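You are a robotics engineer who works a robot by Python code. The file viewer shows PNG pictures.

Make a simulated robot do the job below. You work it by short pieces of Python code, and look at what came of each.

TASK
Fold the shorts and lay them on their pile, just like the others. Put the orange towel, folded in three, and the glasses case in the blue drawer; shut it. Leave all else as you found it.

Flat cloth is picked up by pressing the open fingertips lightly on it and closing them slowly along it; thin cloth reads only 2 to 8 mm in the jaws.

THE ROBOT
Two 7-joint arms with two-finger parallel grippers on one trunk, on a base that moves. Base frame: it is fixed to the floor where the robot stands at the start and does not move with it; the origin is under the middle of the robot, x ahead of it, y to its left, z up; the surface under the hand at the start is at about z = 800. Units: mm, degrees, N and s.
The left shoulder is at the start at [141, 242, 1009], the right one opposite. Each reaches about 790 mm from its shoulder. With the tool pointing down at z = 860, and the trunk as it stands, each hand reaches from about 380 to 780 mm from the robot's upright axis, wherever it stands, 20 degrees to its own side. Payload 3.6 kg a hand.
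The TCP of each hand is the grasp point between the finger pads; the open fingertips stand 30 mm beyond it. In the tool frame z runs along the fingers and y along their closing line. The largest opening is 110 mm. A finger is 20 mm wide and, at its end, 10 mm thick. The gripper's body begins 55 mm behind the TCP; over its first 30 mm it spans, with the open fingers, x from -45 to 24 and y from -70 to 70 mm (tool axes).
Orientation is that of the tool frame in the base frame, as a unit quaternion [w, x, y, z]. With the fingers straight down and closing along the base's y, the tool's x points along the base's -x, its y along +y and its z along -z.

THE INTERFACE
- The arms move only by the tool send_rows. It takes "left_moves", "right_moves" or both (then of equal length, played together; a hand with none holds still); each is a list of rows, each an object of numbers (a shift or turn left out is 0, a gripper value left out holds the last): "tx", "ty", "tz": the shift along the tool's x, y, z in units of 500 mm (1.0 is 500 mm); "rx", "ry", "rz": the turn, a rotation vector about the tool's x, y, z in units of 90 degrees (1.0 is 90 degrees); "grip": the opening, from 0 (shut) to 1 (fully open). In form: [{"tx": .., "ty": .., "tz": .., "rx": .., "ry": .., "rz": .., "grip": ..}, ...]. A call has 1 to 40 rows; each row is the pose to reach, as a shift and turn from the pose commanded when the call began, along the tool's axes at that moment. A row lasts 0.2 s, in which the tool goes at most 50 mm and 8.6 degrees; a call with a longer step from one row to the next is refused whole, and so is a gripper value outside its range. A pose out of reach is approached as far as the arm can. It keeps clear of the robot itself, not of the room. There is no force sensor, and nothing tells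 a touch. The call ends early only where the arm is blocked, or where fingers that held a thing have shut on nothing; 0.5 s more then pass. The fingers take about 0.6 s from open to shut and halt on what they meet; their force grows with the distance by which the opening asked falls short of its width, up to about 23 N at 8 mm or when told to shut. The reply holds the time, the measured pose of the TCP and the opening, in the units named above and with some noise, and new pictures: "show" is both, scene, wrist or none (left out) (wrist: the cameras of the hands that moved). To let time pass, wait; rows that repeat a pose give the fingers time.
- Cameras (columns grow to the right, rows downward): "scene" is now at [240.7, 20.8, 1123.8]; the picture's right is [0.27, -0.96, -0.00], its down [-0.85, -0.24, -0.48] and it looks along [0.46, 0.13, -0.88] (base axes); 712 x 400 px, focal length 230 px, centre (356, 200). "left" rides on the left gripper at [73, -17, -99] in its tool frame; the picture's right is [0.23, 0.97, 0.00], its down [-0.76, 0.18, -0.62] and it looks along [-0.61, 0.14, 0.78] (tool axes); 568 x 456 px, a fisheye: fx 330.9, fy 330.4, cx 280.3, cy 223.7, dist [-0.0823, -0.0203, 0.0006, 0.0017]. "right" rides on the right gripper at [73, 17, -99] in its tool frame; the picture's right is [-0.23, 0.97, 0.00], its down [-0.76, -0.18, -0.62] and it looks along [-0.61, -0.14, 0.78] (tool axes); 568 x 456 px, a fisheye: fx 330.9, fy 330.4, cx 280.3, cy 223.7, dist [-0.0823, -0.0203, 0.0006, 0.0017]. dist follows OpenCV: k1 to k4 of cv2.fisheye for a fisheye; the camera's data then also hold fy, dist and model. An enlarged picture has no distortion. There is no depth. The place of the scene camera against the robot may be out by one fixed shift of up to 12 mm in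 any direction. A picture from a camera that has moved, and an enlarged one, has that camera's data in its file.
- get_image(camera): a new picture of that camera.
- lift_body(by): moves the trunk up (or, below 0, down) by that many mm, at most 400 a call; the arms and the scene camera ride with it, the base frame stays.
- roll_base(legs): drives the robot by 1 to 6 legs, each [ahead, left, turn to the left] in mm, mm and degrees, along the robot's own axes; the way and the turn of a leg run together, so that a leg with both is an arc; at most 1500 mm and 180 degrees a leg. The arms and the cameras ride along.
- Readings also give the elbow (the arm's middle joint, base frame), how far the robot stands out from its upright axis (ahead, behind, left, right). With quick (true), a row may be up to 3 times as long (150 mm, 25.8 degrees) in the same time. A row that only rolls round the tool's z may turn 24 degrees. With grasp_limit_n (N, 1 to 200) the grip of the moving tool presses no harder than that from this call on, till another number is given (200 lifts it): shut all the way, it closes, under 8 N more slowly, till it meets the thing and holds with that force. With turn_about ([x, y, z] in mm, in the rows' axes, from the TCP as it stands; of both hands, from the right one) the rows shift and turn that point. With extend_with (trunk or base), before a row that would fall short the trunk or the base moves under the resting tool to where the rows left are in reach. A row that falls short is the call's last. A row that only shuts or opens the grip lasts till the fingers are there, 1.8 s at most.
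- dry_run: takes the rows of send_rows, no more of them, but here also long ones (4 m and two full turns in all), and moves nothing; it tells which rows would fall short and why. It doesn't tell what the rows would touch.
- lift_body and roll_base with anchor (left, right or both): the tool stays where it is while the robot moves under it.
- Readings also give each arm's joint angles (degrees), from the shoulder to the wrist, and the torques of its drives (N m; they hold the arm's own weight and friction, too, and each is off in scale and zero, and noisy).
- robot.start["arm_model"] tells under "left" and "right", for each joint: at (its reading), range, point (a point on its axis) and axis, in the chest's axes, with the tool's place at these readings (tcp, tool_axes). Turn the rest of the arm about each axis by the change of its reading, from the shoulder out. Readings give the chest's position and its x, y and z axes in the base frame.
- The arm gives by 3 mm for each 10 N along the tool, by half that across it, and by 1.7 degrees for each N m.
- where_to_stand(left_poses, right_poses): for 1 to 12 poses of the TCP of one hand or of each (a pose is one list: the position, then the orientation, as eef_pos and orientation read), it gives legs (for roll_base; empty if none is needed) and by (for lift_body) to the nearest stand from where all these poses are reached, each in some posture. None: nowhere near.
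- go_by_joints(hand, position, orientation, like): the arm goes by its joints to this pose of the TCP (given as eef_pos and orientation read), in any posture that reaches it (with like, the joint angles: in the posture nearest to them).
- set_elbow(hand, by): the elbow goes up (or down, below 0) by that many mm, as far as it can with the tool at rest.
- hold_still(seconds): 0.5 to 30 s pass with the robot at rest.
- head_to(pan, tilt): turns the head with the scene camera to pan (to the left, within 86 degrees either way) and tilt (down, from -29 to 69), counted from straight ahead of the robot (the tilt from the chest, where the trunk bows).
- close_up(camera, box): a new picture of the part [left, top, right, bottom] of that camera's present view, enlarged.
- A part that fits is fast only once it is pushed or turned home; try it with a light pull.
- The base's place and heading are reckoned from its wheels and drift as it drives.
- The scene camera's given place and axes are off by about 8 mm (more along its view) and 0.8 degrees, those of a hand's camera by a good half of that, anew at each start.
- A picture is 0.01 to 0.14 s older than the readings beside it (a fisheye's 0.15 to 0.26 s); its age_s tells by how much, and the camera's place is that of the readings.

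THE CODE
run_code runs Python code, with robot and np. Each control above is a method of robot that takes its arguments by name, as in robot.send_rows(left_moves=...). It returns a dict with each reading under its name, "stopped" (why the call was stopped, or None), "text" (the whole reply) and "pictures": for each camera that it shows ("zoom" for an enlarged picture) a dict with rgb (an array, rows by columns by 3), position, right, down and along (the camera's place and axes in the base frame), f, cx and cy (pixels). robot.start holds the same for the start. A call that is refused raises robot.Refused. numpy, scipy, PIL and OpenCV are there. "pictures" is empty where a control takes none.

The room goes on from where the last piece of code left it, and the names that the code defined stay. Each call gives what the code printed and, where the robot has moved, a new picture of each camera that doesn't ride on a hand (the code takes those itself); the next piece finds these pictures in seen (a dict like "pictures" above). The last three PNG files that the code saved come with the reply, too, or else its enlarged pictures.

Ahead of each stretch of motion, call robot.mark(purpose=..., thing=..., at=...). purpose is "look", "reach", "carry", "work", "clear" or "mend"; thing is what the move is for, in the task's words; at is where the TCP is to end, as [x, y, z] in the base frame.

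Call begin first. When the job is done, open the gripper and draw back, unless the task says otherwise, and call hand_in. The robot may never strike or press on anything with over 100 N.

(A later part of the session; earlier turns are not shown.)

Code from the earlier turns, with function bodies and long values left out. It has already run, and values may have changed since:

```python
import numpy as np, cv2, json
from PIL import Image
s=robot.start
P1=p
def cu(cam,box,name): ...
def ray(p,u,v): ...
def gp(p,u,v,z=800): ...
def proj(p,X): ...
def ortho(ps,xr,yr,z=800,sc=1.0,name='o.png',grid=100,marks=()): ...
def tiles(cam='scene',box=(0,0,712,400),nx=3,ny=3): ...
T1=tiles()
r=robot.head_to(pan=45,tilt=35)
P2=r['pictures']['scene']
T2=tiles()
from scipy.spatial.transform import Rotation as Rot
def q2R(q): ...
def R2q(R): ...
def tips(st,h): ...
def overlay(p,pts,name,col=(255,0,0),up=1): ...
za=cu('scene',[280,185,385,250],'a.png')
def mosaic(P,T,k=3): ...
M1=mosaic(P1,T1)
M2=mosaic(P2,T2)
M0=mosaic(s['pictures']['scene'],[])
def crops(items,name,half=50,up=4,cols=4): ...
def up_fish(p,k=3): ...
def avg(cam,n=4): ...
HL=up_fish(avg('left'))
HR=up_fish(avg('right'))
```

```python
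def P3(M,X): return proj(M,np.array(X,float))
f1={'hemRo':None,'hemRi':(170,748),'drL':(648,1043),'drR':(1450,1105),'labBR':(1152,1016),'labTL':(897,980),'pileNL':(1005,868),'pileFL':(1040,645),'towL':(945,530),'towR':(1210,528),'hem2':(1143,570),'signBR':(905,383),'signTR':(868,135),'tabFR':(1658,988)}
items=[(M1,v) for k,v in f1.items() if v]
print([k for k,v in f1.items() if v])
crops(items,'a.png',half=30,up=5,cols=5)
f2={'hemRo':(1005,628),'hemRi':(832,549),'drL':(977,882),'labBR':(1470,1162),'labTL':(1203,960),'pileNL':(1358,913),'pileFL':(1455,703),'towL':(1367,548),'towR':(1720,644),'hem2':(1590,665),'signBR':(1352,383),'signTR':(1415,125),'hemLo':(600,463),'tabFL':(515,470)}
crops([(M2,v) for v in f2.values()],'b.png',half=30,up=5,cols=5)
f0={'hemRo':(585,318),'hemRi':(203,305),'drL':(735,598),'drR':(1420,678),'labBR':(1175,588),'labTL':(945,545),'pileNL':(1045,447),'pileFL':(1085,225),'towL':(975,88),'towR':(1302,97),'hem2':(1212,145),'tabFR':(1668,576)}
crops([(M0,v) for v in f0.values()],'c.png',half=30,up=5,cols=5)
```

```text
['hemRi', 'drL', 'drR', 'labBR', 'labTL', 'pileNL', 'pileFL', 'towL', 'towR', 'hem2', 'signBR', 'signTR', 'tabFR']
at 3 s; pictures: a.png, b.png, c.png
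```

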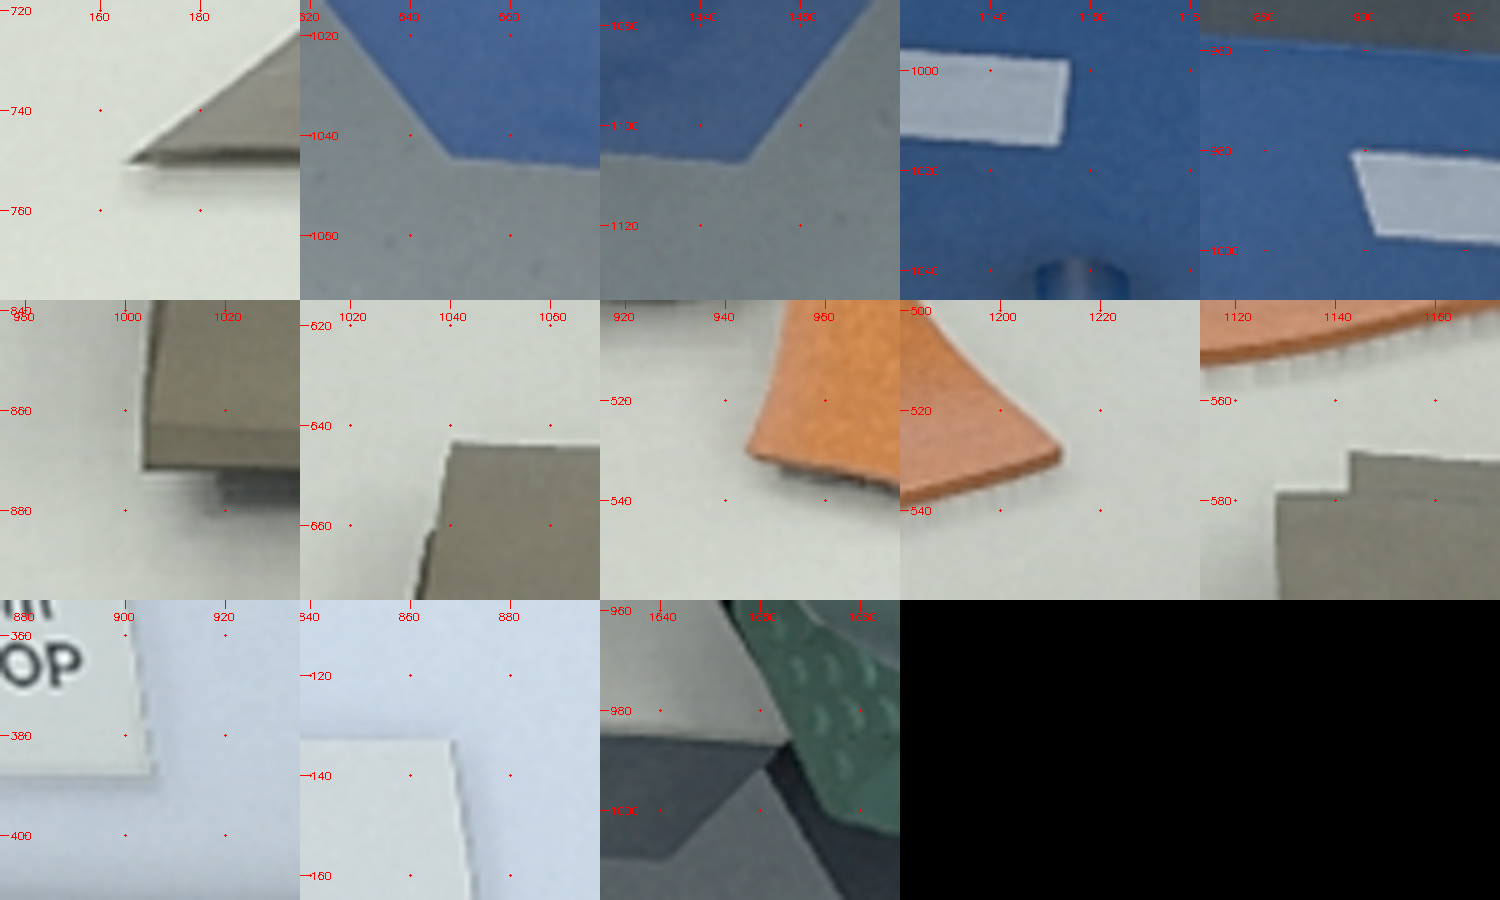

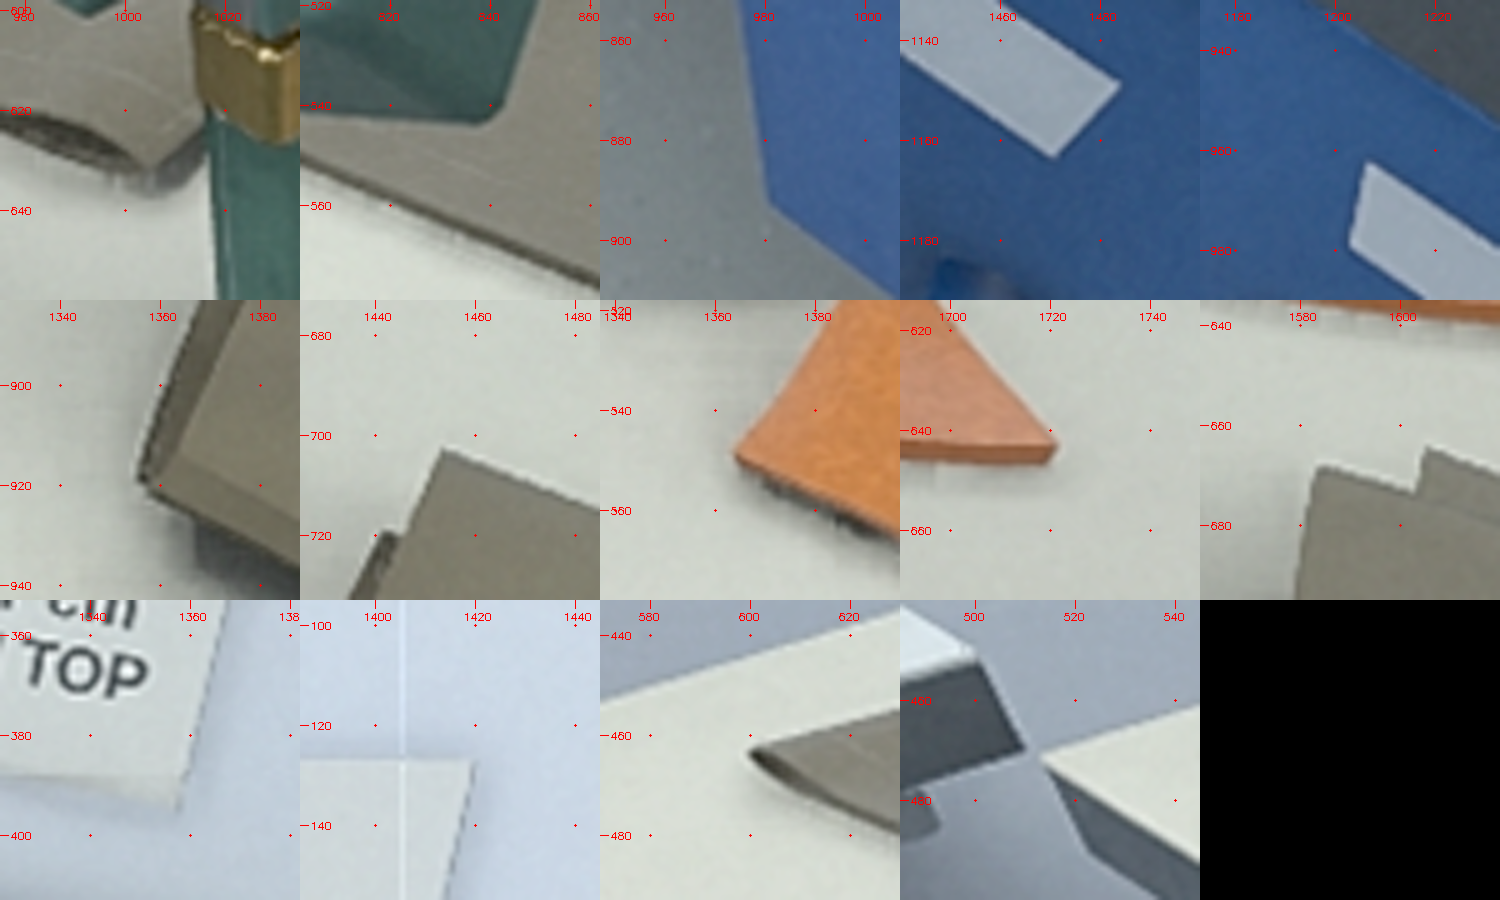

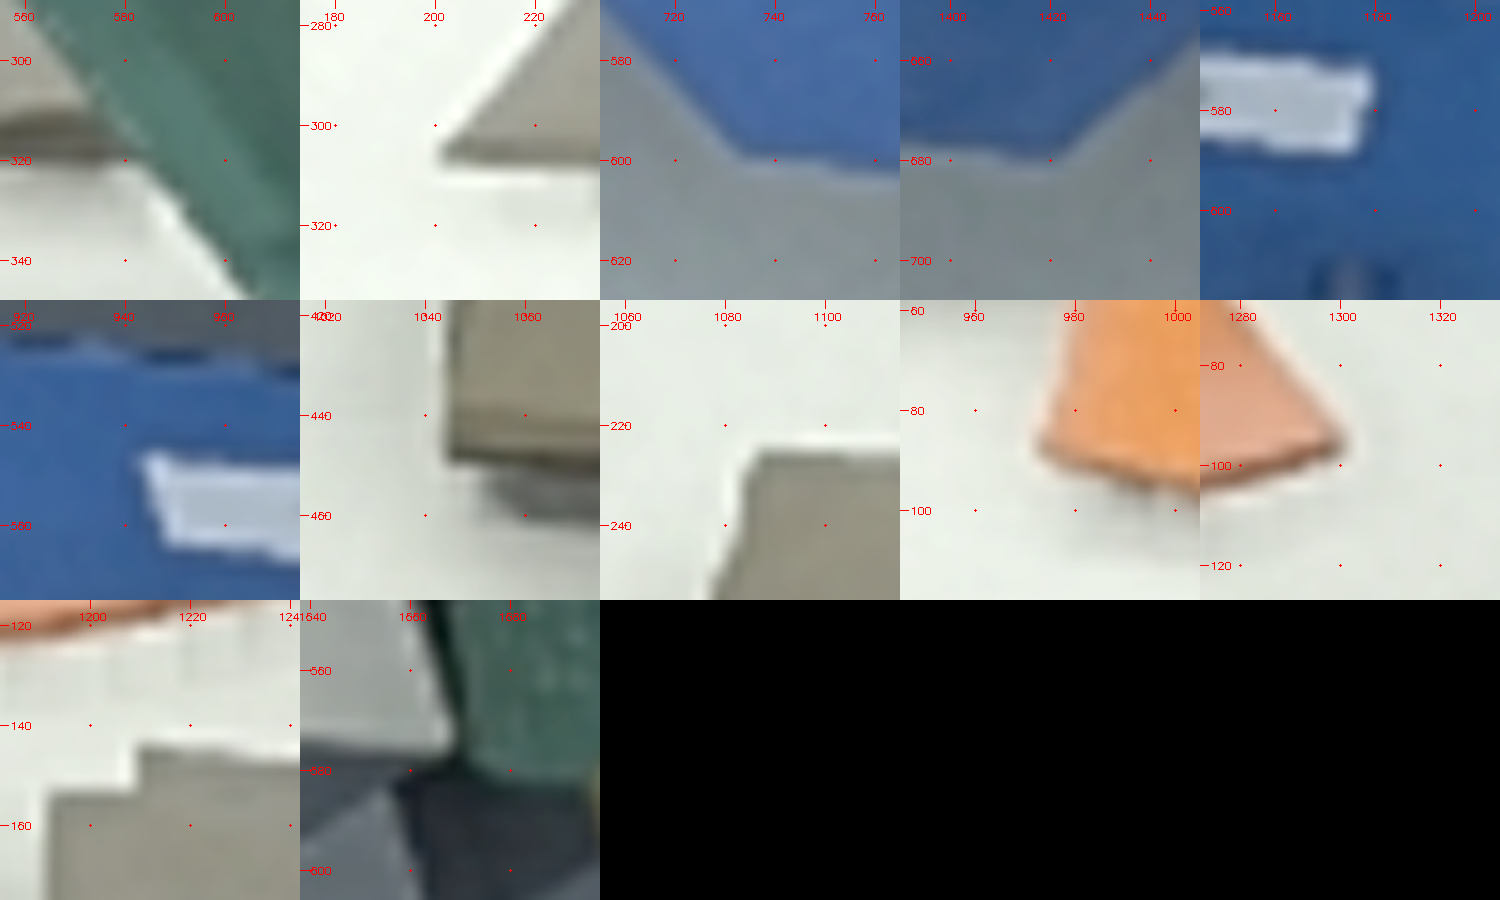

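```python
from scipy.optimize import least_squares
OBS=[]
def add(M,cam,d):
    for k,v in d.items(): OBS.append((M,cam,k,np.array(v,float)))
add(M1,'scene',{'hemRi':(165.5,750.5),'drL':(648,1044.5),'drR':(1449.3,1107.5),'labBR':(1153.7,1015),'labTR':(1155.8,998),'labTL':(897,980),'labBL':(902.5,996.5),'pileNL':(1003.5,872),'pileFL':(1040.3,643.2),'towL':(944,530.5),'towR':(1212.5,527.5),'hem2':(1142.8,570.2),'hem1':(1128,578.3),'signBR':(905.5,388),'signTR':(868.5,133),'tabFR':(1666.5,986),'tabFRb':(1641,1010),
 'L4':(426,771),'L5':(389,801),'L1':(583,841),'R5':(1408,949),'R1':(1673,1001),'R0':(1655,960)})
add(M2,'scene',{'hemRo':(1004.5,632.5),'drL':(980.5,892.5),'labBR':(1470.7,1163.5),'labTR':(1484.2,1149),'labTL':(1206.5,962.2),'labBL':(1202.6,979),'pileNL':(1357.3,922),'pileFL':(1453.3,702.7),'towL':(1363.5,549),'towR':(1721.5,642.5),'hem2':(1604.8,664.3),'hem1':(1583.3,668),'signBR':(1357.5,395),'signTR':(1419.5,127),'L4':(932,618),'L5':(908,631),'L1':(1023,719)})
add(M0,'scene',{'hemRi':(200,307.5),'drL':(733.5,599),'drR':(1422,680.5),'labBR':(1176,588.3),'labTR':(1179.5,572.5),'labTL':(943,545.5),'labBL':(948.5,564.5),'pileNL':(1043.7,450),'pileFL':(1086,224.7),'towL':(971.5,87.5),'towR':(1302,95),'hem2':(1209.3,144),'hem1':(1191.5,153),'tabFR':(1669.5,577),'L4':(456,312),'L5':(431,338),'L1':(630,380),'R5':(1430,526),'R1':(1671,579),'R0':(1667,545)})
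add(HL,'left',{'L1':(511,380),'L5':(1198,525),'hemRo':(1081,712),'hemRi':(1651,703.5),'drL':(904,195)})
add(HR,'right',{'R1':(492,555),'R5':(1187,415),'tabFRb':(530,540),'drR':(779,280),'labBR':(1429,196.5),'labTR':(1464,219.5)})
def corr(p,x,shift=None):
    A=np.array([p['right'],p['down'],p['along']]).T
    u_,_,vt=np.linalg.svd(A);A=u_@vt
    q=dict(p); B=A@Rot.from_rotvec(np.radians(x[3:6])).as_matrix()
    q['position']=np.array(p['position'])+A@x[:3]+(0 if shift is None else shift)
    q['right'],q['down'],q['along']=B.T
    return q
tl,tr=tips(s,'left'),tips(s,'right')
names=sorted({o[2] for o in OBS if not(o[2][0] in 'LR' and len(o[2])==2)})
X0=[]
for n in names:
    o=[o for o in OBS if o[2]==n][0]; X0.append(gp(o[0],*o[3],z={'signBR':850,'signTR':1100}.get(n,790)) if n!='signTR' else np.array([1200,450,1100.]))
def unpack(x): return dict(scene=x[:6],shift=x[6:9],left=x[9:15],right=x[15:21],dL=x[21:24],dR=x[24:27],tip=x[27]),dict(zip(names,x[28:].reshape(-1,3)))
def res(x):
    c,X=unpack(x);e=[]
    for M,cam,k,uv in OBS:
        if cam=='scene': q=corr(M,c['scene'],c['shift'])
        else: q=corr(M,c[cam],c['dL'] if cam=='left' else c['dR'])
        if k in X: P=X[k]
        else: P=(tl[int(k[1])]+c['dL'] if k[0]=='L' else tr[int(k[1])]+c['dR'])+np.array([0,0,c['tip']])
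        e+=list((proj(q,P)-uv)/(1.0 if cam=='scene' and k in X else 2.))
    e+=list(c['scene']/[5,5,7,.6,.6,.6])+list(c['shift']/6)+list(c['left']/[3,3,4,.35,.35,.35])+list(c['right']/[3,3,4,.35,.35,.35])+list(c['dL']/2)+list(c['dR']/2)+[c['tip']/2]
    return np.array(e)
sol=least_squares(res,np.r_[np.zeros(28),np.ravel(X0)])
CAL,XP=unpack(sol.x)
np.set_printoptions(precision=2,suppress=True,linewidth=160)
print(sol.cost,len(sol.fun));print(CAL)
for k,v in XP.items(): print(k,v)
print([(o[1],o[2],sol.fun[2*i:2*i+2].round(1)) for i,o in enumerate(OBS) if np.abs(sol.fun[2*i:2*i+2]).max()>1.5])
```

```text
23.212340957595966 170
{'scene': array([-3.68,  5.45, -4.12, -0.2 , -0.84,  0.17]), 'shift': array([ -1.14,  -1.55, -10.77]), 'left': array([-2.28,  2.58, -2.54, -0.62, -0.07, -0.16]), 'right': array([ 1.18, -1.83, -0.89, -0.39,  0.15,  0.15]), 'dL': array([-0.74, -1.04,  0.55]), 'dR': array([0.86, 1.22, 0.65]), 'tip': np.float64(0.3222001204469198)}
drL [408.49 361.54 625.48]
drR [ 485.97 -172.11  629.38]
hem1 [770.73  85.84 817.13]
hem2 [793.58  75.93 812.74]
hemRi [447.58 702.14 802.6 ]
hemRo [507.65 431.35 805.03]
labBL [438.31 169.24 719.41]
labBR [458.07  20.16 724.06]
labTL [434.72 166.72 748.08]
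labTR [459.14  20.14 742.53]
pileFL [661.43 137.21 821.67]
pileNL [473.68 109.74 813.26]
signBR [1150.04  457.5   840.18]
signTR [1168.45  465.73 1135.78]
tabFR [ 495.1  -228.15  793.77]
tabFRb [ 491.23 -222.81  774.67]
towL [835.64 284.58 807.04]
towR [918.35  17.14 795.37]
[('scene', 'R0', array([-1.7, -1.4]))]
at 3 s; pictures: none, as the robot has not moved
```

```python
TH=np.radians(8.3)
RT=Rot.from_rotvec([0,0,TH]).as_matrix()   # table axes (u,v,z) -> base
def T2B(X): return np.asarray(X,float)@RT.T
def B2T(X): return np.asarray(X,float)@RT
def fix(p,cam='scene',parent=None):
    # corrected camera, expressed in TABLE axes
    par=parent if parent is not None else p
    c=corr(par,CAL[cam],CAL['shift'] if cam=='scene' else None)
    A=np.array([par['right'],par['down'],par['along']]).T; u_,_,vt=np.linalg.svd(A);A=u_@vt
    D=np.array([c['right'],c['down'],c['along']]).T@A.T
    q=dict(p); q['position']=B2T(np.array(p['position'])+c['position']-np.array(par['position']))
    for k in('right','down','along'): q[k]=B2T(D@np.array(p[k]))
    return q
ZT=798
F1,F2,F0=fix(M1),fix(M2),fix(M0)
ortho(F1,(400,1250),(-450,1050),z=802,name='a.png',sc=1)
ortho(F2,(300,1250),(-100,1350),z=802,name='b.png',sc=1)
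ortho(F1,(450,900),(-330,120),z=820,name='c.png',sc=2,grid=50)
for k,v in XP.items(): print(k,B2T(v))
```

```text
drL [456.4  298.78 625.48]
drR [ 456.04 -240.46  629.38]
hem1 [775.05 -26.31 817.13]
hem2 [796.23 -39.43 812.74]
hemRi [544.25 630.17 802.6 ]
hemRo [564.6  353.55 805.03]
labBL [458.15 104.19 719.41]
labBR [456.18 -46.17 724.06]
labTL [454.24 102.22 748.08]
labTR [457.24 -46.35 742.53]
pileFL [674.31  40.29 821.67]
pileNL [484.56  40.21 813.26]
signBR [1204.04  286.69  840.18]
signTR [1223.45  292.18 1135.78]
tabFR [ 456.97 -297.23  793.77]
tabFRb [ 453.92 -291.39  774.67]
towL [867.97 160.97 807.04]
towR [ 911.2  -115.61  795.37]
at 3 s; pictures: a.png, b.png, c.png
```

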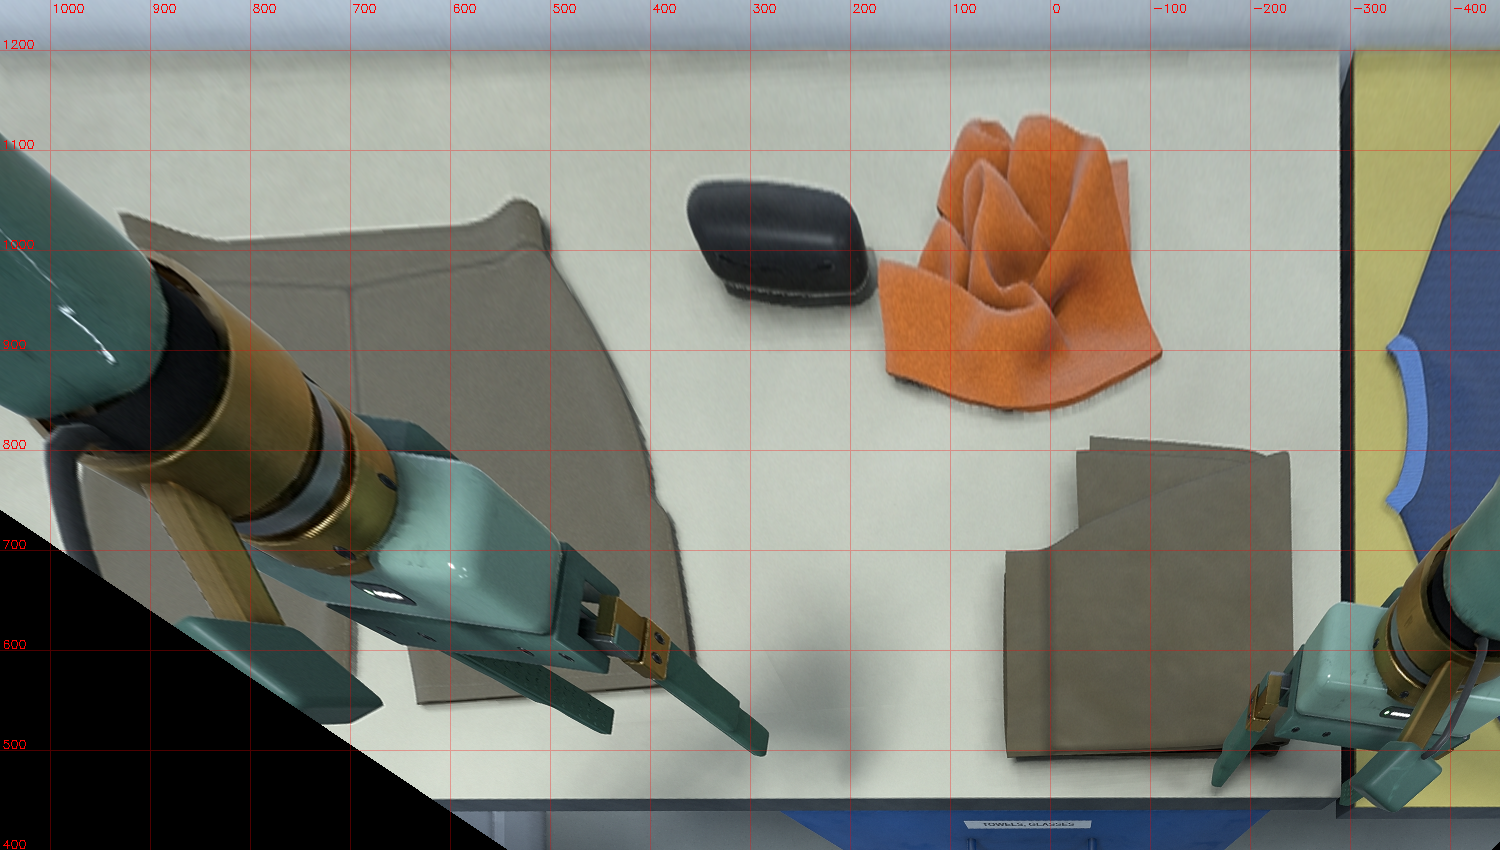

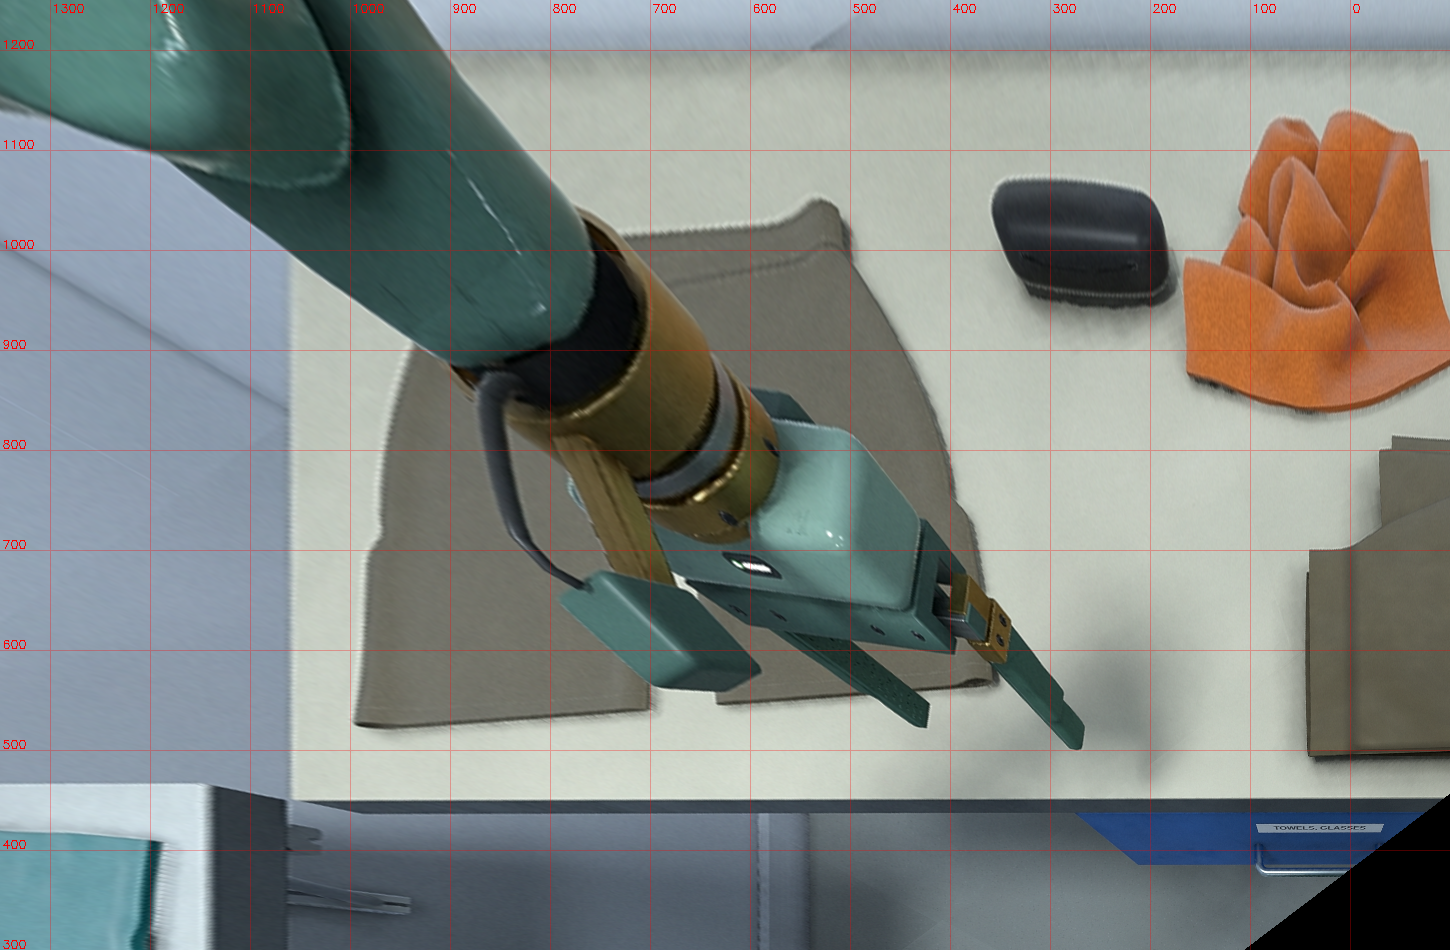

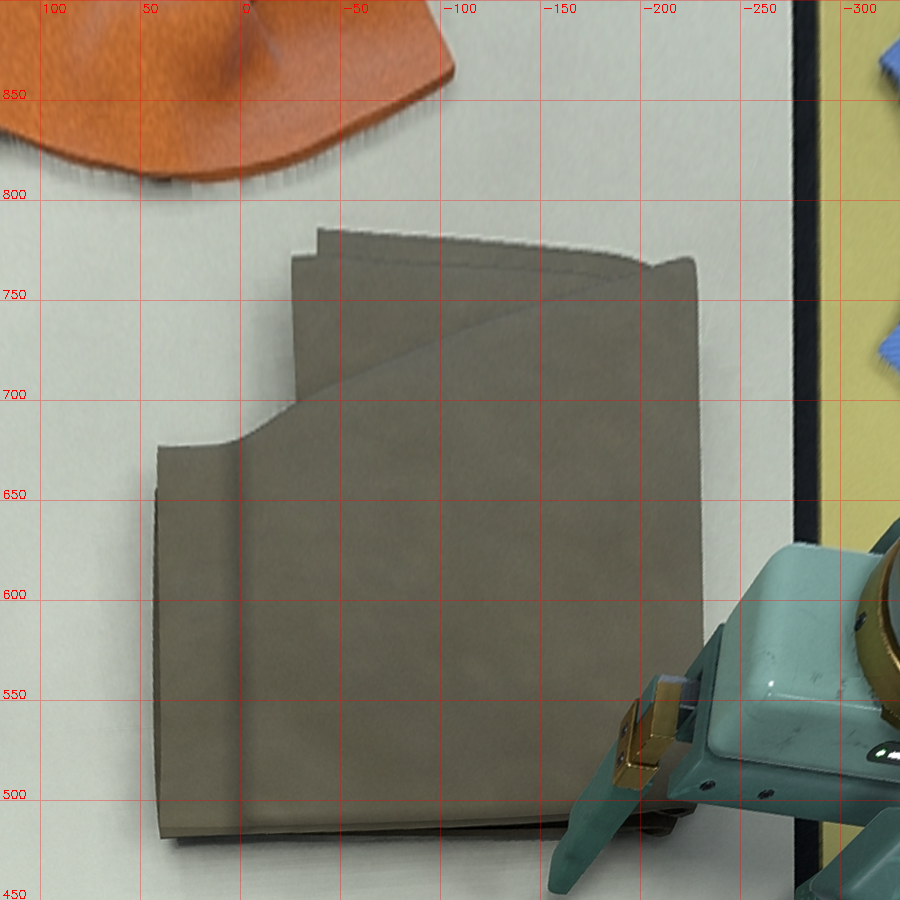

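```python
ST=r
def row(P0,R0,P,R,g=None):
    t=R0.T@(np.asarray(P)-P0)/500; w=Rot.from_matrix(R0.T@R).as_rotvec()/(np.pi/2)
    d=dict(tx=t[0],ty=t[1],tz=t[2],rx=w[0],ry=w[1],rz=w[2]); d={k:float(v) for k,v in d.items()}
    if g is not None: d['grip']=float(np.clip(g/110,0,1))
    return d
RD=np.array([[-1,0,0],[0,1,0],[0,0,-1.]])
P0=np.array(s['right_eef_pos']);R0=q2R(s['right_orientation'])
for x in (740,780,820,860,900):
    d=robot.dry_run(right_moves=[row(P0,R0,[x,-242,828],RD)])
    print(x,d['text'])
print(d.keys())
print(robot.where_to_stand(right_poses=[[900,-242,828,0,0,1,0]])['text'])
```

```text
740 right hand would fall short: row 1 (row 1: joint 7 at its end (1 is at the shoulder); short by 73.0 mm and 0.0 degrees; another posture of the arm reaches the last pose; with extend_with the robot looks for a place from which the rows are in reach)
780 right hand would fall short: row 1 (row 1: joint 7 at its end (1 is at the shoulder); short by 111.0 mm and 0.0 degrees; the last pose is in reach with the trunk moved by -100.0 mm; with extend_with the robot looks for a place from which the rows are in reach)
820 right hand would fall short: row 1 (row 1: joint 7 at its end (1 is at the shoulder); short by 151.0 mm and 0.0 degrees; no clear posture reaches the last pose from here; it does with the base 200.0 mm ahead and 0.0 to the left; with extend_with the robot looks for a place from which the rows are in reach)
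860 right hand would fall short: row 1 (row 1: joint 7 at its end (1 is at the shoulder); short by 190.0 mm and 0.0 degrees; no clear posture reaches the last pose from here; it does with the base 200.0 mm ahead and 0.0 to the left; with extend_with the robot looks for a place from which the rows are in reach)
900 right hand would fall short: row 1 (row 1: joint 7 at its end (1 is at the shoulder); short by 228.0 mm and 0.0 degrees; no clear posture reaches the last pose from here; it does with the base 200.0 mm ahead and 0.0 to the left; with extend_with the robot looks for a place from which the rows are in reach)
dict_keys(['stopped', 'text', 'right hand would fall short', 'pictures'])
legs: [[225.0, -75.0, 0.0], [0.0, 0.0, 15.0]]
by: 0.0
at 3 s; pictures: scene
```

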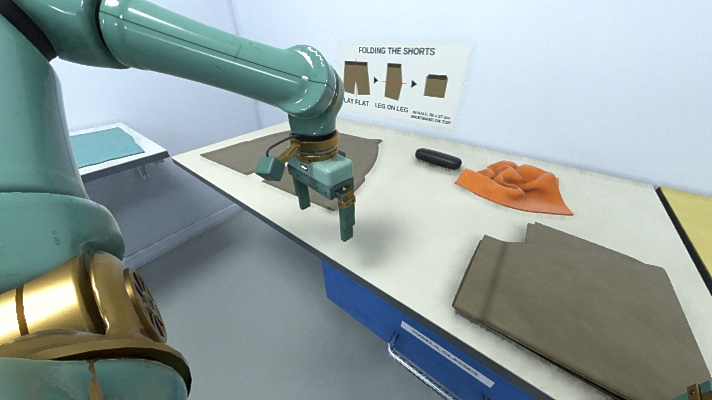

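```python
AM=s['arm_model']
def rotm(a,t):
    K=np.array([[0,-a[2],a[1]],[a[2],0,-a[0]],[-a[1],a[0],0]]); return np.eye(3)+np.sin(t)*K+(1-np.cos(t))*K@K
MD={}
for h in('left','right'):
    m=AM[h]; ax=np.array(m['axis']); ax/=np.linalg.norm(ax,axis=1)[:,None]
    u_,_,vt=np.linalg.svd(np.array(m['tool_axes']).T)
    MD[h]=dict(at=np.array(m['at']),rng=np.array(m['range']),pt=np.array(m['point']),ax=ax,tcp=np.array(m['tcp']),R=u_@vt)
def fk(h,q):
    m=MD[h];R=np.eye(3);t=np.zeros(3);pts=[];axs=[]
    for i in range(7):
        pts.append(R@m['pt'][i]+t);axs.append(R@m['ax'][i])
        Ri=rotm(m['ax'][i],np.radians(q[i]-m['at'][i])); t=R@(m['pt'][i]-Ri@m['pt'][i])+t; R=R@Ri
    return R@m['tcp']+t,R@m['R'],np.array(pts),np.array(axs)
def chest(st): return np.array(st['chest position']),np.array(st['chest axes']).T
cp,cR=chest(s)
for h in('left','right'):
    p,R,pts,axs=fk(h,s[h+'_joint angles']); print(cp+cR@p,(cR@R).round(2).tolist(),cp+cR@pts[3],cp+cR@pts[5])
def ik(h,P,R,q0,it=60,w=0.15):
    # P,R in chest frame; damped LS + limit-avoiding null space
    m=MD[h];q=np.array(q0,float);lo,hi=m['rng'].T
    for k in range(it):
        p,Rc,pts,axs=fk(h,q)
        e=np.r_[(P-p)/200,Rot.from_matrix(R@Rc.T).as_rotvec()]
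        J=np.vstack([np.cross(axs,p-pts).T/200,axs.T])
        Ji=J.T@np.linalg.inv(J@J.T+2e-3*np.eye(6))
        g=-(((q-(lo+hi)/2)/((hi-lo)/2))**5)*w*(k<it-8)
        dq=Ji@e+(np.eye(7)-Ji@J)@g
        n=np.abs(dq).max()
        if n>.3:dq*=.3/n
        q=np.clip(q+np.degrees(dq),lo,hi)
    p,Rc,pts,axs=fk(h,q)
    return q,np.linalg.norm(P-p),np.degrees(np.linalg.norm(Rot.from_matrix(R@Rc.T).as_rotvec())),pts
def Rz(a): return Rot.from_rotvec([0,0,np.radians(a)]).as_matrix()
def ori(yaw=0,pitch=0,roll=0):
    # yaw about z; pitch>0: fingers point ahead (along the yawed x); roll>0: fingers point to the yawed left
    return Rz(yaw)@rotm([0,1,0],-np.radians(pitch))@rotm([1,0,0],np.radians(roll))@RD
def tochest(P,R,stand,cpos=np.array([120,0,1015.5]),cRot=cR):
    Z=Rz(stand[2]); Pl=Z.T@(np.array(P,float)-[stand[0],stand[1],0])
    return cRot.T@(Pl-cpos),cRot.T@Z.T@R
def fromchest(p,stand,cpos=np.array([120,0,1015.5]),cRot=cR):
    return (p@cRot.T+cpos)@Rz(stand[2]).T+[stand[0],stand[1],0]
def test(h,P,R,stand,q0=None,pr=True):
    q,ep,er,pts=ik(h,*tochest(P,R,stand),s[h+'_joint angles'] if q0 is None else q0)
    if pr: print(h,np.round(P),'q',q.round(0),'err',round(ep,1),round(er,1),'elb',fromchest(pts[3],stand).round(0),'wr',fromchest(pts[5],stand).round(0))
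    return q
for st in [(170,760,30),(170,800,40),(190,800,25)]:
    print(st)
    for yaw in (0,180):
      for pit in (10,20):
        test('right',[985,880,828],ori(-10+yaw,pit*(1 if yaw==0 else -1)),st)
      test('left',[555,970,828],ori(5+yaw,0),st)
for st in [(170,330,30),(170,400,40),(190,400,25)]:
    print(st)
    for yaw in (0,180):
        test('right',[1010,520,840],ori(15+yaw,20*(1 if yaw==0 else -1),(25 if yaw==0 else -25)),st)
        test('left',[590,370,840],ori(5+yaw,0,(25 if yaw==0 else -25)),st)
```

```text
[414.86 341.21 914.19] [[-1.0, -0.0, -0.01], [-0.0, 1.0, 0.0], [0.01, 0.0, -1.0]] [ 186.46  497.74 1184.01] [ 416.32  340.97 1104.19]
[ 475.25 -149.91  857.35] [[-1.0, -0.0, -0.01], [-0.0, 1.0, -0.0], [0.01, 0.0, -1.0]] [ 396.04 -423.55  997.5 ] [ 476.6  -149.97 1047.34]
(170, 760, 30)
right [985 880 828] q [ 112.    9. -106.   11. -111.   98. -168.] err 0.5 0.1 elb [ 692.  758. 1012.] wr [ 952.  885. 1015.]
right [985 880 828] q [ 117.   22. -111.   44. -116.   87. -142.] err 0.0 0.0 elb [ 715.  690. 1035.] wr [ 921.  891. 1007.]
left [555 970 828] q [-60. 147.  81. 115. 126. -96. 104.] err 118.2 19.7 elb [ 333. 1301. 1055.] wr [ 536. 1097. 1027.]
right [985 880 828] q [ 117.   14. -123.   26.  -94.   91. -172.] err 5.3 165.7 elb [ 704.  728. 1033.] wr [ 946.  885. 1015.]
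right [985 880 828] q [ 125.   19. -133.   47.  -93.   75. -172.] err 1.6 144.2 elb [ 708.  700. 1067.] wr [ 916.  892. 1005.]
left [555 970 828] q [  0. 147.  27. 133. 164.  -6. 172.] err 193.2 50.3 elb [ 188. 1233. 1254.] wr [ 422. 1157. 1101.]
(170, 800, 40)
right [985 880 828] q [ 120.   48. -109.   58. -116.   94. -148.] err 0.0 0.0 elb [ 743.  688. 1039.] wr [ 953.  886. 1015.]
right [985 880 828] q [ 121.   51. -110.   70. -125.   89. -135.] err 0.0 0.0 elb [ 741.  667. 1042.] wr [ 921.  891. 1007.]
left [555 970 828] q [-60. 147.  83. 113. 125. -95. 109.] err 228.0 36.2 elb [ 237. 1361. 1053.] wr [ 477. 1201. 1035.]
right [985 880 828] q [ 132.   43. -135.   60.  -94.   81. -172.] err 1.3 151.1 elb [ 736.  701. 1080.] wr [ 948.  887. 1014.]
right [985 880 828] q [ 140.   41. -147.   71.  -93.   67. -172.] err 8.0 135.6 elb [ 728.  699. 1109.] wr [ 917.  894. 1010.]
left [555 970 828] q [ 13. 147.  40. 136. 164.  -5. 172.] err 303.6 63.7 elb [  62. 1227. 1277.] wr [ 327. 1161. 1180.]
(190, 800, 25)
right [985 880 828] q [ 116.   17. -108.   36. -110.   95. -155.] err 0.0 0.0 elb [ 721.  712. 1031.] wr [ 953.  886. 1015.]
right [985 880 828] q [ 118.   22. -111.   53. -116.   86. -138.] err 0.0 0.0 elb [ 726.  680. 1043.] wr [ 921.  891. 1007.]
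left [555 970 828] q [-59. 147.  81. 122. 125. -94. 115.] err 102.6 18.9 elb [ 399. 1325. 1060.] wr [ 554. 1083. 1028.]
right [985 880 828] q [ 121.   16. -125.   40.  -93.   86. -172.] err 2.3 158.0 elb [ 719.  711. 1053.] wr [ 946.  887. 1014.]
right [985 880 828] q [ 128.   18. -134.   55.  -93.   72. -172.] err 1.2 140.5 elb [ 717.  696. 1082.] wr [ 916.  891. 1005.]
left [555 970 828] q [ 12. 147.  32. 142. 164.  -3. 172.] err 208.1 59.2 elb [ 202. 1245. 1273.] wr [ 426. 1125. 1134.]
(170, 330, 30)
right [1010  520  840] q [ 109.   20.  -90.   26.  -92.   73. -172.] err 11.2 16.0 elb [ 712.  274. 1004.] wr [961. 422. 999.]
left [590 370 840] q [ -56.  147.   82.  110.  143. -116.  147.] err 334.6 60.1 elb [ 330.  869. 1074.] wr [ 551.  683. 1057.]
right [1010  520  840] q [ 111.   17. -102.   20.  -78.   72.  -12.] err 8.9 0.8 elb [ 707.  290. 1009.] wr [ 964.  423. 1000.]
left [590 370 840] q [ 170.  147.   60.  125.  164. -123.  172.] err 676.7 138.6 elb [-35. 662. 777.] wr [  1. 382. 841.]
(170, 400, 40)
right [1010  520  840] q [ 110.   54.  -92.   56.  -93.   71. -172.] err 0.1 9.3 elb [ 741.  255. 1008.] wr [ 974.  427. 1002.]
left [590 370 840] q [-46. 147.  83. 114. 138. -99. 147.] err 438.6 77.6 elb [ 222.  949. 1119.] wr [ 462.  788. 1120.]
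right [1010  520  840] q [ 115.   54. -101.   56.  -86.   68.   -1.] err 0.0 0.0 elb [ 741.  257. 1020.] wr [ 974.  427. 1002.]
left [590 370 840] q [ 170.  147.   35.  127.  164. -130.  172.] err 784.8 116.3 elb [-99. 693. 786.] wr [-87. 442. 929.]
(190, 400, 25)
right [1010  520  840] q [ 110.   24.  -92.   37.  -92.   73. -172.] err 0.2 14.2 elb [ 729.  272. 1007.] wr [ 974.  427. 1002.]
left [590 370 840] q [ -54.  147.   82.  111.  144. -111.  154.] err 347.9 63.9 elb [ 394.  922. 1083.] wr [ 594.  714. 1070.]
right [1010  520  840] q [ 113.   24. -101.   37.  -82.   70.   -7.] err 0.0 0.0 elb [ 729.  274. 1017.] wr [ 974.  427. 1002.]
left [590 370 840] q [ 170.  147.   42.  129.  164. -131.  172.] err 719.9 118.3 elb [  8. 751. 784.] wr [-17. 492. 911.]
at 3 s; pictures: none, as the robot has not moved
```

```python
rng_=np.random.default_rng(0)
def margin(h,q):
    lo,hi=MD[h]['rng'].T; return np.minimum(q-lo,hi-q).min()
def allik(h,P,R,stand,n=30,pr=True):
    out=[]
    lo,hi=MD[h]['rng'].T
    for k in range(n):
        q,ep,er,pts=ik(h,*tochest(P,R,stand),rng_.uniform(lo*.8+hi*.2,lo*.2+hi*.8),it=50)
        if ep<1 and er<.5 and not any(np.abs(q-o[0]).max()<25 for o in out): out.append((q,fromchest(pts[3],stand)))
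    out=[o for o in out if o[1][2]>900]
    out.sort(key=lambda o:-margin(h,o[0]))
    if pr:
        print(h,P,stand)
        for q,e in out[:4]: print('    ',q.round(0),'m',round(margin(h,q)),'elb',e.round(0))
    return out
for st in [(170,780,30),(170,720,45)]:
    allik('right',[985,880,828],ori(-10,12),st)
    allik('left',[555,970,828],ori(5,0),st)
    allik('left',[555,970,828],ori(185,0),st)
for st in [(170,330,30),(170,300,45)]:
    allik('right',[1010,520,840],ori(15,20,25),st)
    allik('left',[590,370,840],ori(5,0,25),st)
    allik('left',[590,370,840],ori(185,0,-25),st)
```

```text
right [985, 880, 828] (170, 780, 30)
     [ 106.   22.  -76.   35.  102. -106.   86.] m 33 elb [715. 713. 997.]
     [  96.   14.  -30.   35.   66. -120.   84.] m 33 elb [704. 739. 959.]
     [  95.   -1.   23.   35.   11. -119.   67.] m 22 elb [680. 790. 954.]
     [ 114.   22. -104.   35. -115.   95. -155.] m 17 elb [ 715.  713. 1026.]
left [555, 970, 828] (170, 780, 30)
     [ 113.    9.  -91.  109.  127. -107.  109.] m 32 elb [ 430. 1231. 1025.]
     [ 120.    8.  -98.  109. -112.   97. -135.] m 31 elb [ 428. 1227. 1060.]
left [555, 970, 828] (170, 780, 30)
     [121.   8. -98. 109. 127. -96. -77.] m 31 elb [ 428. 1226. 1063.]
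     [ 122.    8. -100.  109. -109.   94.   46.] m 31 elb [ 427. 1224. 1071.]
     [  97.    7.  -77.  109. -147.  133.   25.] m 17 elb [ 429. 1221.  947.]
     [ 157.  -10. -132.  109.  -52.   48.   38.] m 13 elb [ 396. 1103. 1220.]
right [985, 880, 828] (170, 720, 45)
     [ 102.   45.  -72.   54.  103. -111.   98.] m 52 elb [750. 676. 985.]
     [  91.   39.  -44.   54.   90. -125.  100.] m 39 elb [742. 693. 946.]
     [ 119.   45. -108.   54. -117.   94. -144.] m 28 elb [ 749.  676. 1037.]
     [  84.   29.  -14.   54.   71. -137.   97.] m 27 elb [725. 730. 912.]
left [555, 970, 828] (170, 720, 45)
     [ 113.   -3.  -91.   92.  127. -107.   90.] m 20 elb [ 349. 1174. 1025.]
     [ 124.   -5. -103.   92. -102.   91. -153.] m 18 elb [ 348. 1162. 1080.]
     [ 109.   -3.  -88.   92. -128.  113. -161.] m 11 elb [ 350. 1174. 1007.]
left [555, 970, 828] (170, 720, 45)
     [ 111.   -3.  -89.   92.  127. -111.  -89.] m 20 elb [ 350. 1174. 1013.]
     [ 123.   -4. -101.   92. -105.   93.   26.] m 19 elb [ 348. 1165. 1073.]
     [ 139.  -10. -117.   92.  -77.   71.   27.] m 13 elb [ 345. 1122. 1147.]
     [  92.   -7.  -71.   92. -164.  143.   -3.] m 0 elb [ 350. 1153.  926.]
right [1010, 520, 840] (170, 330, 30)
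left [590, 370, 840] (170, 330, 30)
left [590, 370, 840] (170, 330, 30)
right [1010, 520, 840] (170, 300, 45)
     [ 89.  41. -38.  48.  94. -93.  49.] m 46 elb [743. 263. 943.]
     [  83.   27.   -2.   48.   70. -108.   46.] m 46 elb [725. 310. 912.]
     [  88.   13.   34.   48.   36. -115.   34.] m 36 elb [702. 371. 920.]
     [108.   1.  87.  48. -26. -98.   4.] m 24 elb [ 684.  421. 1000.]
left [590, 370, 840] (170, 300, 45)
left [590, 370, 840] (170, 300, 45)
at 3 s; pictures: none, as the robot has not moved
```

```python
from scipy.interpolate import CubicSpline, PchipInterpolator
from scipy.spatial.transform import Slerp, RotationSpline
REG=dict(th=8.3,t=np.zeros(3))     # table = Rz(-th) @ base + t
def T2B(X): return (np.asarray(X,float)-REG['t'])@Rz(REG['th']).T
def B2T(X): return np.asarray(X,float)@Rz(REG['th'])+REG['t']
def dB2T(X): return np.asarray(X,float)@Rz(REG['th'])
def fix(p,cam='scene',parent=None):
    par=parent if parent is not None else p
    c=corr(par,CAL[cam],Rz(ST['robot x, y, heading'][2])@CAL['shift'] if cam=='scene' else None)
    A=np.array([par['right'],par['down'],par['along']]).T; u_,_,vt=np.linalg.svd(A);A=u_@vt
    D=np.array([c['right'],c['down'],c['along']]).T@A.T
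    q=dict(p); q['position']=B2T(np.array(p['position'])+c['position']-np.array(par['position']))
    for k in('right','down','along'): q[k]=dB2T(D@np.array(p[k]))
    return q
CMD={}
def upd(r,reset=False):
    global ST
    if 'left_eef_pos' in r: ST=r
    if reset:
        for h in (('left','right') if reset is True else (reset,)):
            CMD[h]=[np.array(ST[h+'_eef_pos']),q2R(ST[h+'_orientation']),CMD[h][2] if h in CMD else 110.]
    if r.get('stopped'): print('STOPPED:',r['stopped'])
    return r
upd(r,True)
def cur(h): return B2T(CMD[h][0]),Rz(-REG['th'])@CMD[h][1],CMD[h][2]
def meas(h): return B2T(ST[h+'_eef_pos']),Rz(-REG['th'])@q2R(ST[h+'_orientation'])
def stand():
    x,y,hd=ST['robot x, y, heading']; p=B2T([x,y,0]); return np.array([p[0],p[1],hd-REG['th']])
def show():
    print('t',ST['time'],'stand',stand().round(1),'chest',ST['chest position'],'head',ST['head pan, tilt'])
    for h in('left','right'):
        P,R=meas(h); print(h,P.round(1),'cmd',cur(h)[0].round(1),'z',R[:,2].round(2),'y',R[:,1].round(2),'open',ST[h+'_opening'],'q',np.round(ST[h+'_joint angles']).tolist(),'tq',ST[h+'_joint torques'])
def curve(h,wps):
    P0,R0,g0=cur(h); Ps=[P0];Rs=[R0];gs=[g0]
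    for w in wps:
        Ps.append(Ps[-1] if w[0] is None else np.array(w[0],float)); Rs.append(Rs[-1] if len(w)<2 or w[1] is None else w[1]); gs.append(gs[-1] if len(w)<3 or w[2] is None else w[2])
    return np.array(Ps),Rot.from_matrix(np.array(Rs)),np.array(gs,float)
def plan(left=None,right=None,step=40,rstep=7.5,ease=True,gstep=30):
    C={h:curve(h,w) for h,w in(('left',left),('right',right)) if w}
    K=len(next(iter(C.values()))[0])
    seg=np.zeros(K-1)
    for Ps,Rs,gs in C.values():
        assert len(Ps)==K
        seg=np.maximum.reduce([seg,np.linalg.norm(np.diff(Ps,axis=0),axis=1)/step,np.degrees((Rs[:-1].inv()*Rs[1:]).magnitude())/rstep,np.abs(np.diff(gs))/gstep])
    tk=np.r_[0,np.cumsum(np.maximum(seg,.3))]
    n=int(np.ceil(tk[-1]))+(1 if ease and tk[-1]>2 else 0)
    while True:
        w=np.ones(n)
        if ease and n>3: w[0]=.55;w[-1]=.45
        ts=np.clip(np.r_[0,np.cumsum(w)]/w.sum()*tk[-1],0,tk[-1]); out={};ok=True
        for h,(Ps,Rs,gs) in C.items():
            P=PchipInterpolator(tk,Ps)(ts);R=Slerp(tk,Rs)(ts);g=np.interp(ts,tk,gs)
            if np.linalg.norm(np.diff(P,axis=0),axis=1).max()>49 or np.degrees((R[:-1].inv()*R[1:]).magnitude()).max()>8.4: ok=False
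            out[h]=list(zip(P[1:],R.as_matrix()[1:],g[1:]))
        if ok: return out
        n+=1
def torows(h,seq):
    P0,R0,_=CMD[h]; return [row(P0,R0,T2B(P),Rz(REG['th'])@R,g) for P,R,g in seq]
def dry(pl):
    n=len(next(iter(pl.values()))); idx=list(range(n)) if n<=40 else list(np.linspace(0,n-1,40).round().astype(int))
    d=robot.dry_run(**{h+'_moves':torows(h,[q[i] for i in idx]) for h,q in pl.items()}); print(n,'rows:',d['text']); return d
def run(pl,**kw):
    n=len(next(iter(pl.values())))
    for a in range(0,n,40):
        r=robot.send_rows(**{h+'_moves':torows(h,q[a:a+40]) for h,q in pl.items()},**kw); upd(r)
        for h,q in pl.items():
            P,R,g=q[a:a+40][-1]; CMD[h]=[T2B(P),Rz(REG['th'])@R,g]
        bad=r['stopped'] or any(np.linalg.norm(np.array(r[h+'_eef_pos'])-CMD[h][0])>15 for h in pl)
        if bad:
            print('!!',r['text']); upd(r,True); break
    return r
def mark(purpose,thing,at): robot.mark(purpose=purpose,thing=thing,at=[float(a) for a in T2B(at)])
def leg(target):
    st=stand(); d=Rz(-st[2])@np.array([target[0]-st[0],target[1]-st[1],0]); a=np.radians(target[2]-st[2])
    if abs(a)>1e-3:   # body twist that ends on the target
        V=np.array([[np.sin(a),-(1-np.cos(a))],[1-np.cos(a),np.sin(a)]])/a; d[:2]=np.linalg.solve(V,d[:2])
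    return [float(d[0]),float(d[1]),float(np.degrees(a))]
def snap(box=(0,0,712,400),nx=3,ny=3):
    P=robot.get_image(camera='scene')['pictures']['scene']; return mosaic(P,tiles('scene',box,nx,ny))
show()
hd=-8.3
pl=plan(right=[(B2T([490,-200,915]),ori(hd-35)),(B2T([540,-340,960]),ori(hd-110))])
dry(pl)
print(leg((120,520,18)))
```

```text
t 2.7 stand [ 3.2  0.2 -8.3] chest [123.0, 0.1, 1015.5] head [45.1, 35.0]
left [460.  277.6 913.2] cmd [460.  277.6 913.2] z [-0.01  0.   -1.  ] y [0.14 0.99 0.  ] open 110.2 q [14.0, 124.0, 10.0, 130.0, 144.0, -85.0, 64.0] tq [5.52, 5.65, 5.48, -2.46, 0.03, -0.06, 0.03]
right [ 449.2 -217.   856.4] cmd [ 449.2 -217.   856.4] z [-0.01  0.   -1.  ] y [0.14 0.99 0.  ] open 110.2 q [106.0, 41.0, -78.0, 120.0, -131.0, 124.0, -144.0] tq [12.7, -0.04, 6.29, -0.34, 0.08, -0.05, 0.04]
16 rows: every row is in reach
[161.7735353441624, 512.5035734850431, 26.3]
at 3 s; pictures: scene
```

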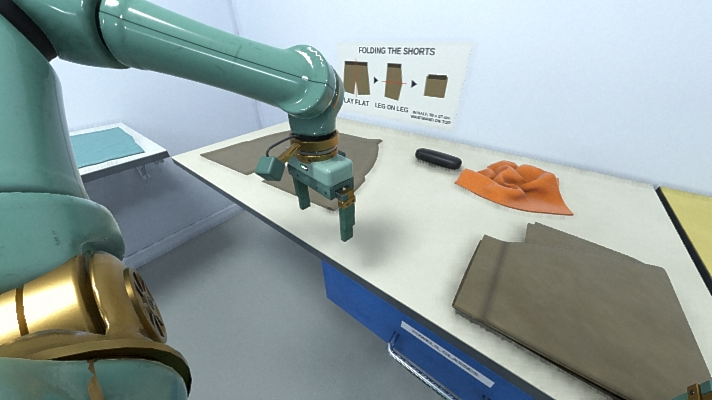

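```python
mark("reach","the shorts' left waistband corner",pl['right'][-1][0])
run(pl)
l=leg((80,430,12)); print(l)
mark("reach","the shorts",[680,200,960])
upd(robot.roll_base(legs=[l]),True)
upd(robot.head_to(pan=12,tilt=42))
show()
M3=snap();F3=fix(M3)
ortho(F3,(300,1250),(-300,1250),z=800,name='a.png',sc=.95)
```

```text
[91.14109867939688, 429.29234068032287, 20.3]
t 11.3 stand [ 78.8 443.4  11.3] chest [131.3, 492.7, 1015.7] head [12.1, 42.1]
left [420.5 860.9 913.4] cmd [420.3 861.2 913.3] z [-0.01 -0.   -1.  ] y [-0.2   0.98 -0.  ] open 110.2 q [14.0, 124.0, 10.0, 130.0, 144.0, -85.0, 64.0] tq [5.45, 5.67, 5.5, -2.49, 0.03, -0.07, 0.01]
right [676.2 217.4 960.9] cmd [676.1 217.8 961. ] z [ 0. -0. -1.] y [ 0.99 -0.15  0.  ] open 110.2 q [122.0, 60.0, -80.0, 100.0, -135.0, 140.0, -83.0] tq [12.3, -2.1, 6.31, -1.14, 0.0, -0.07, 0.11]
at 11 s; pictures: scene, a.png
```

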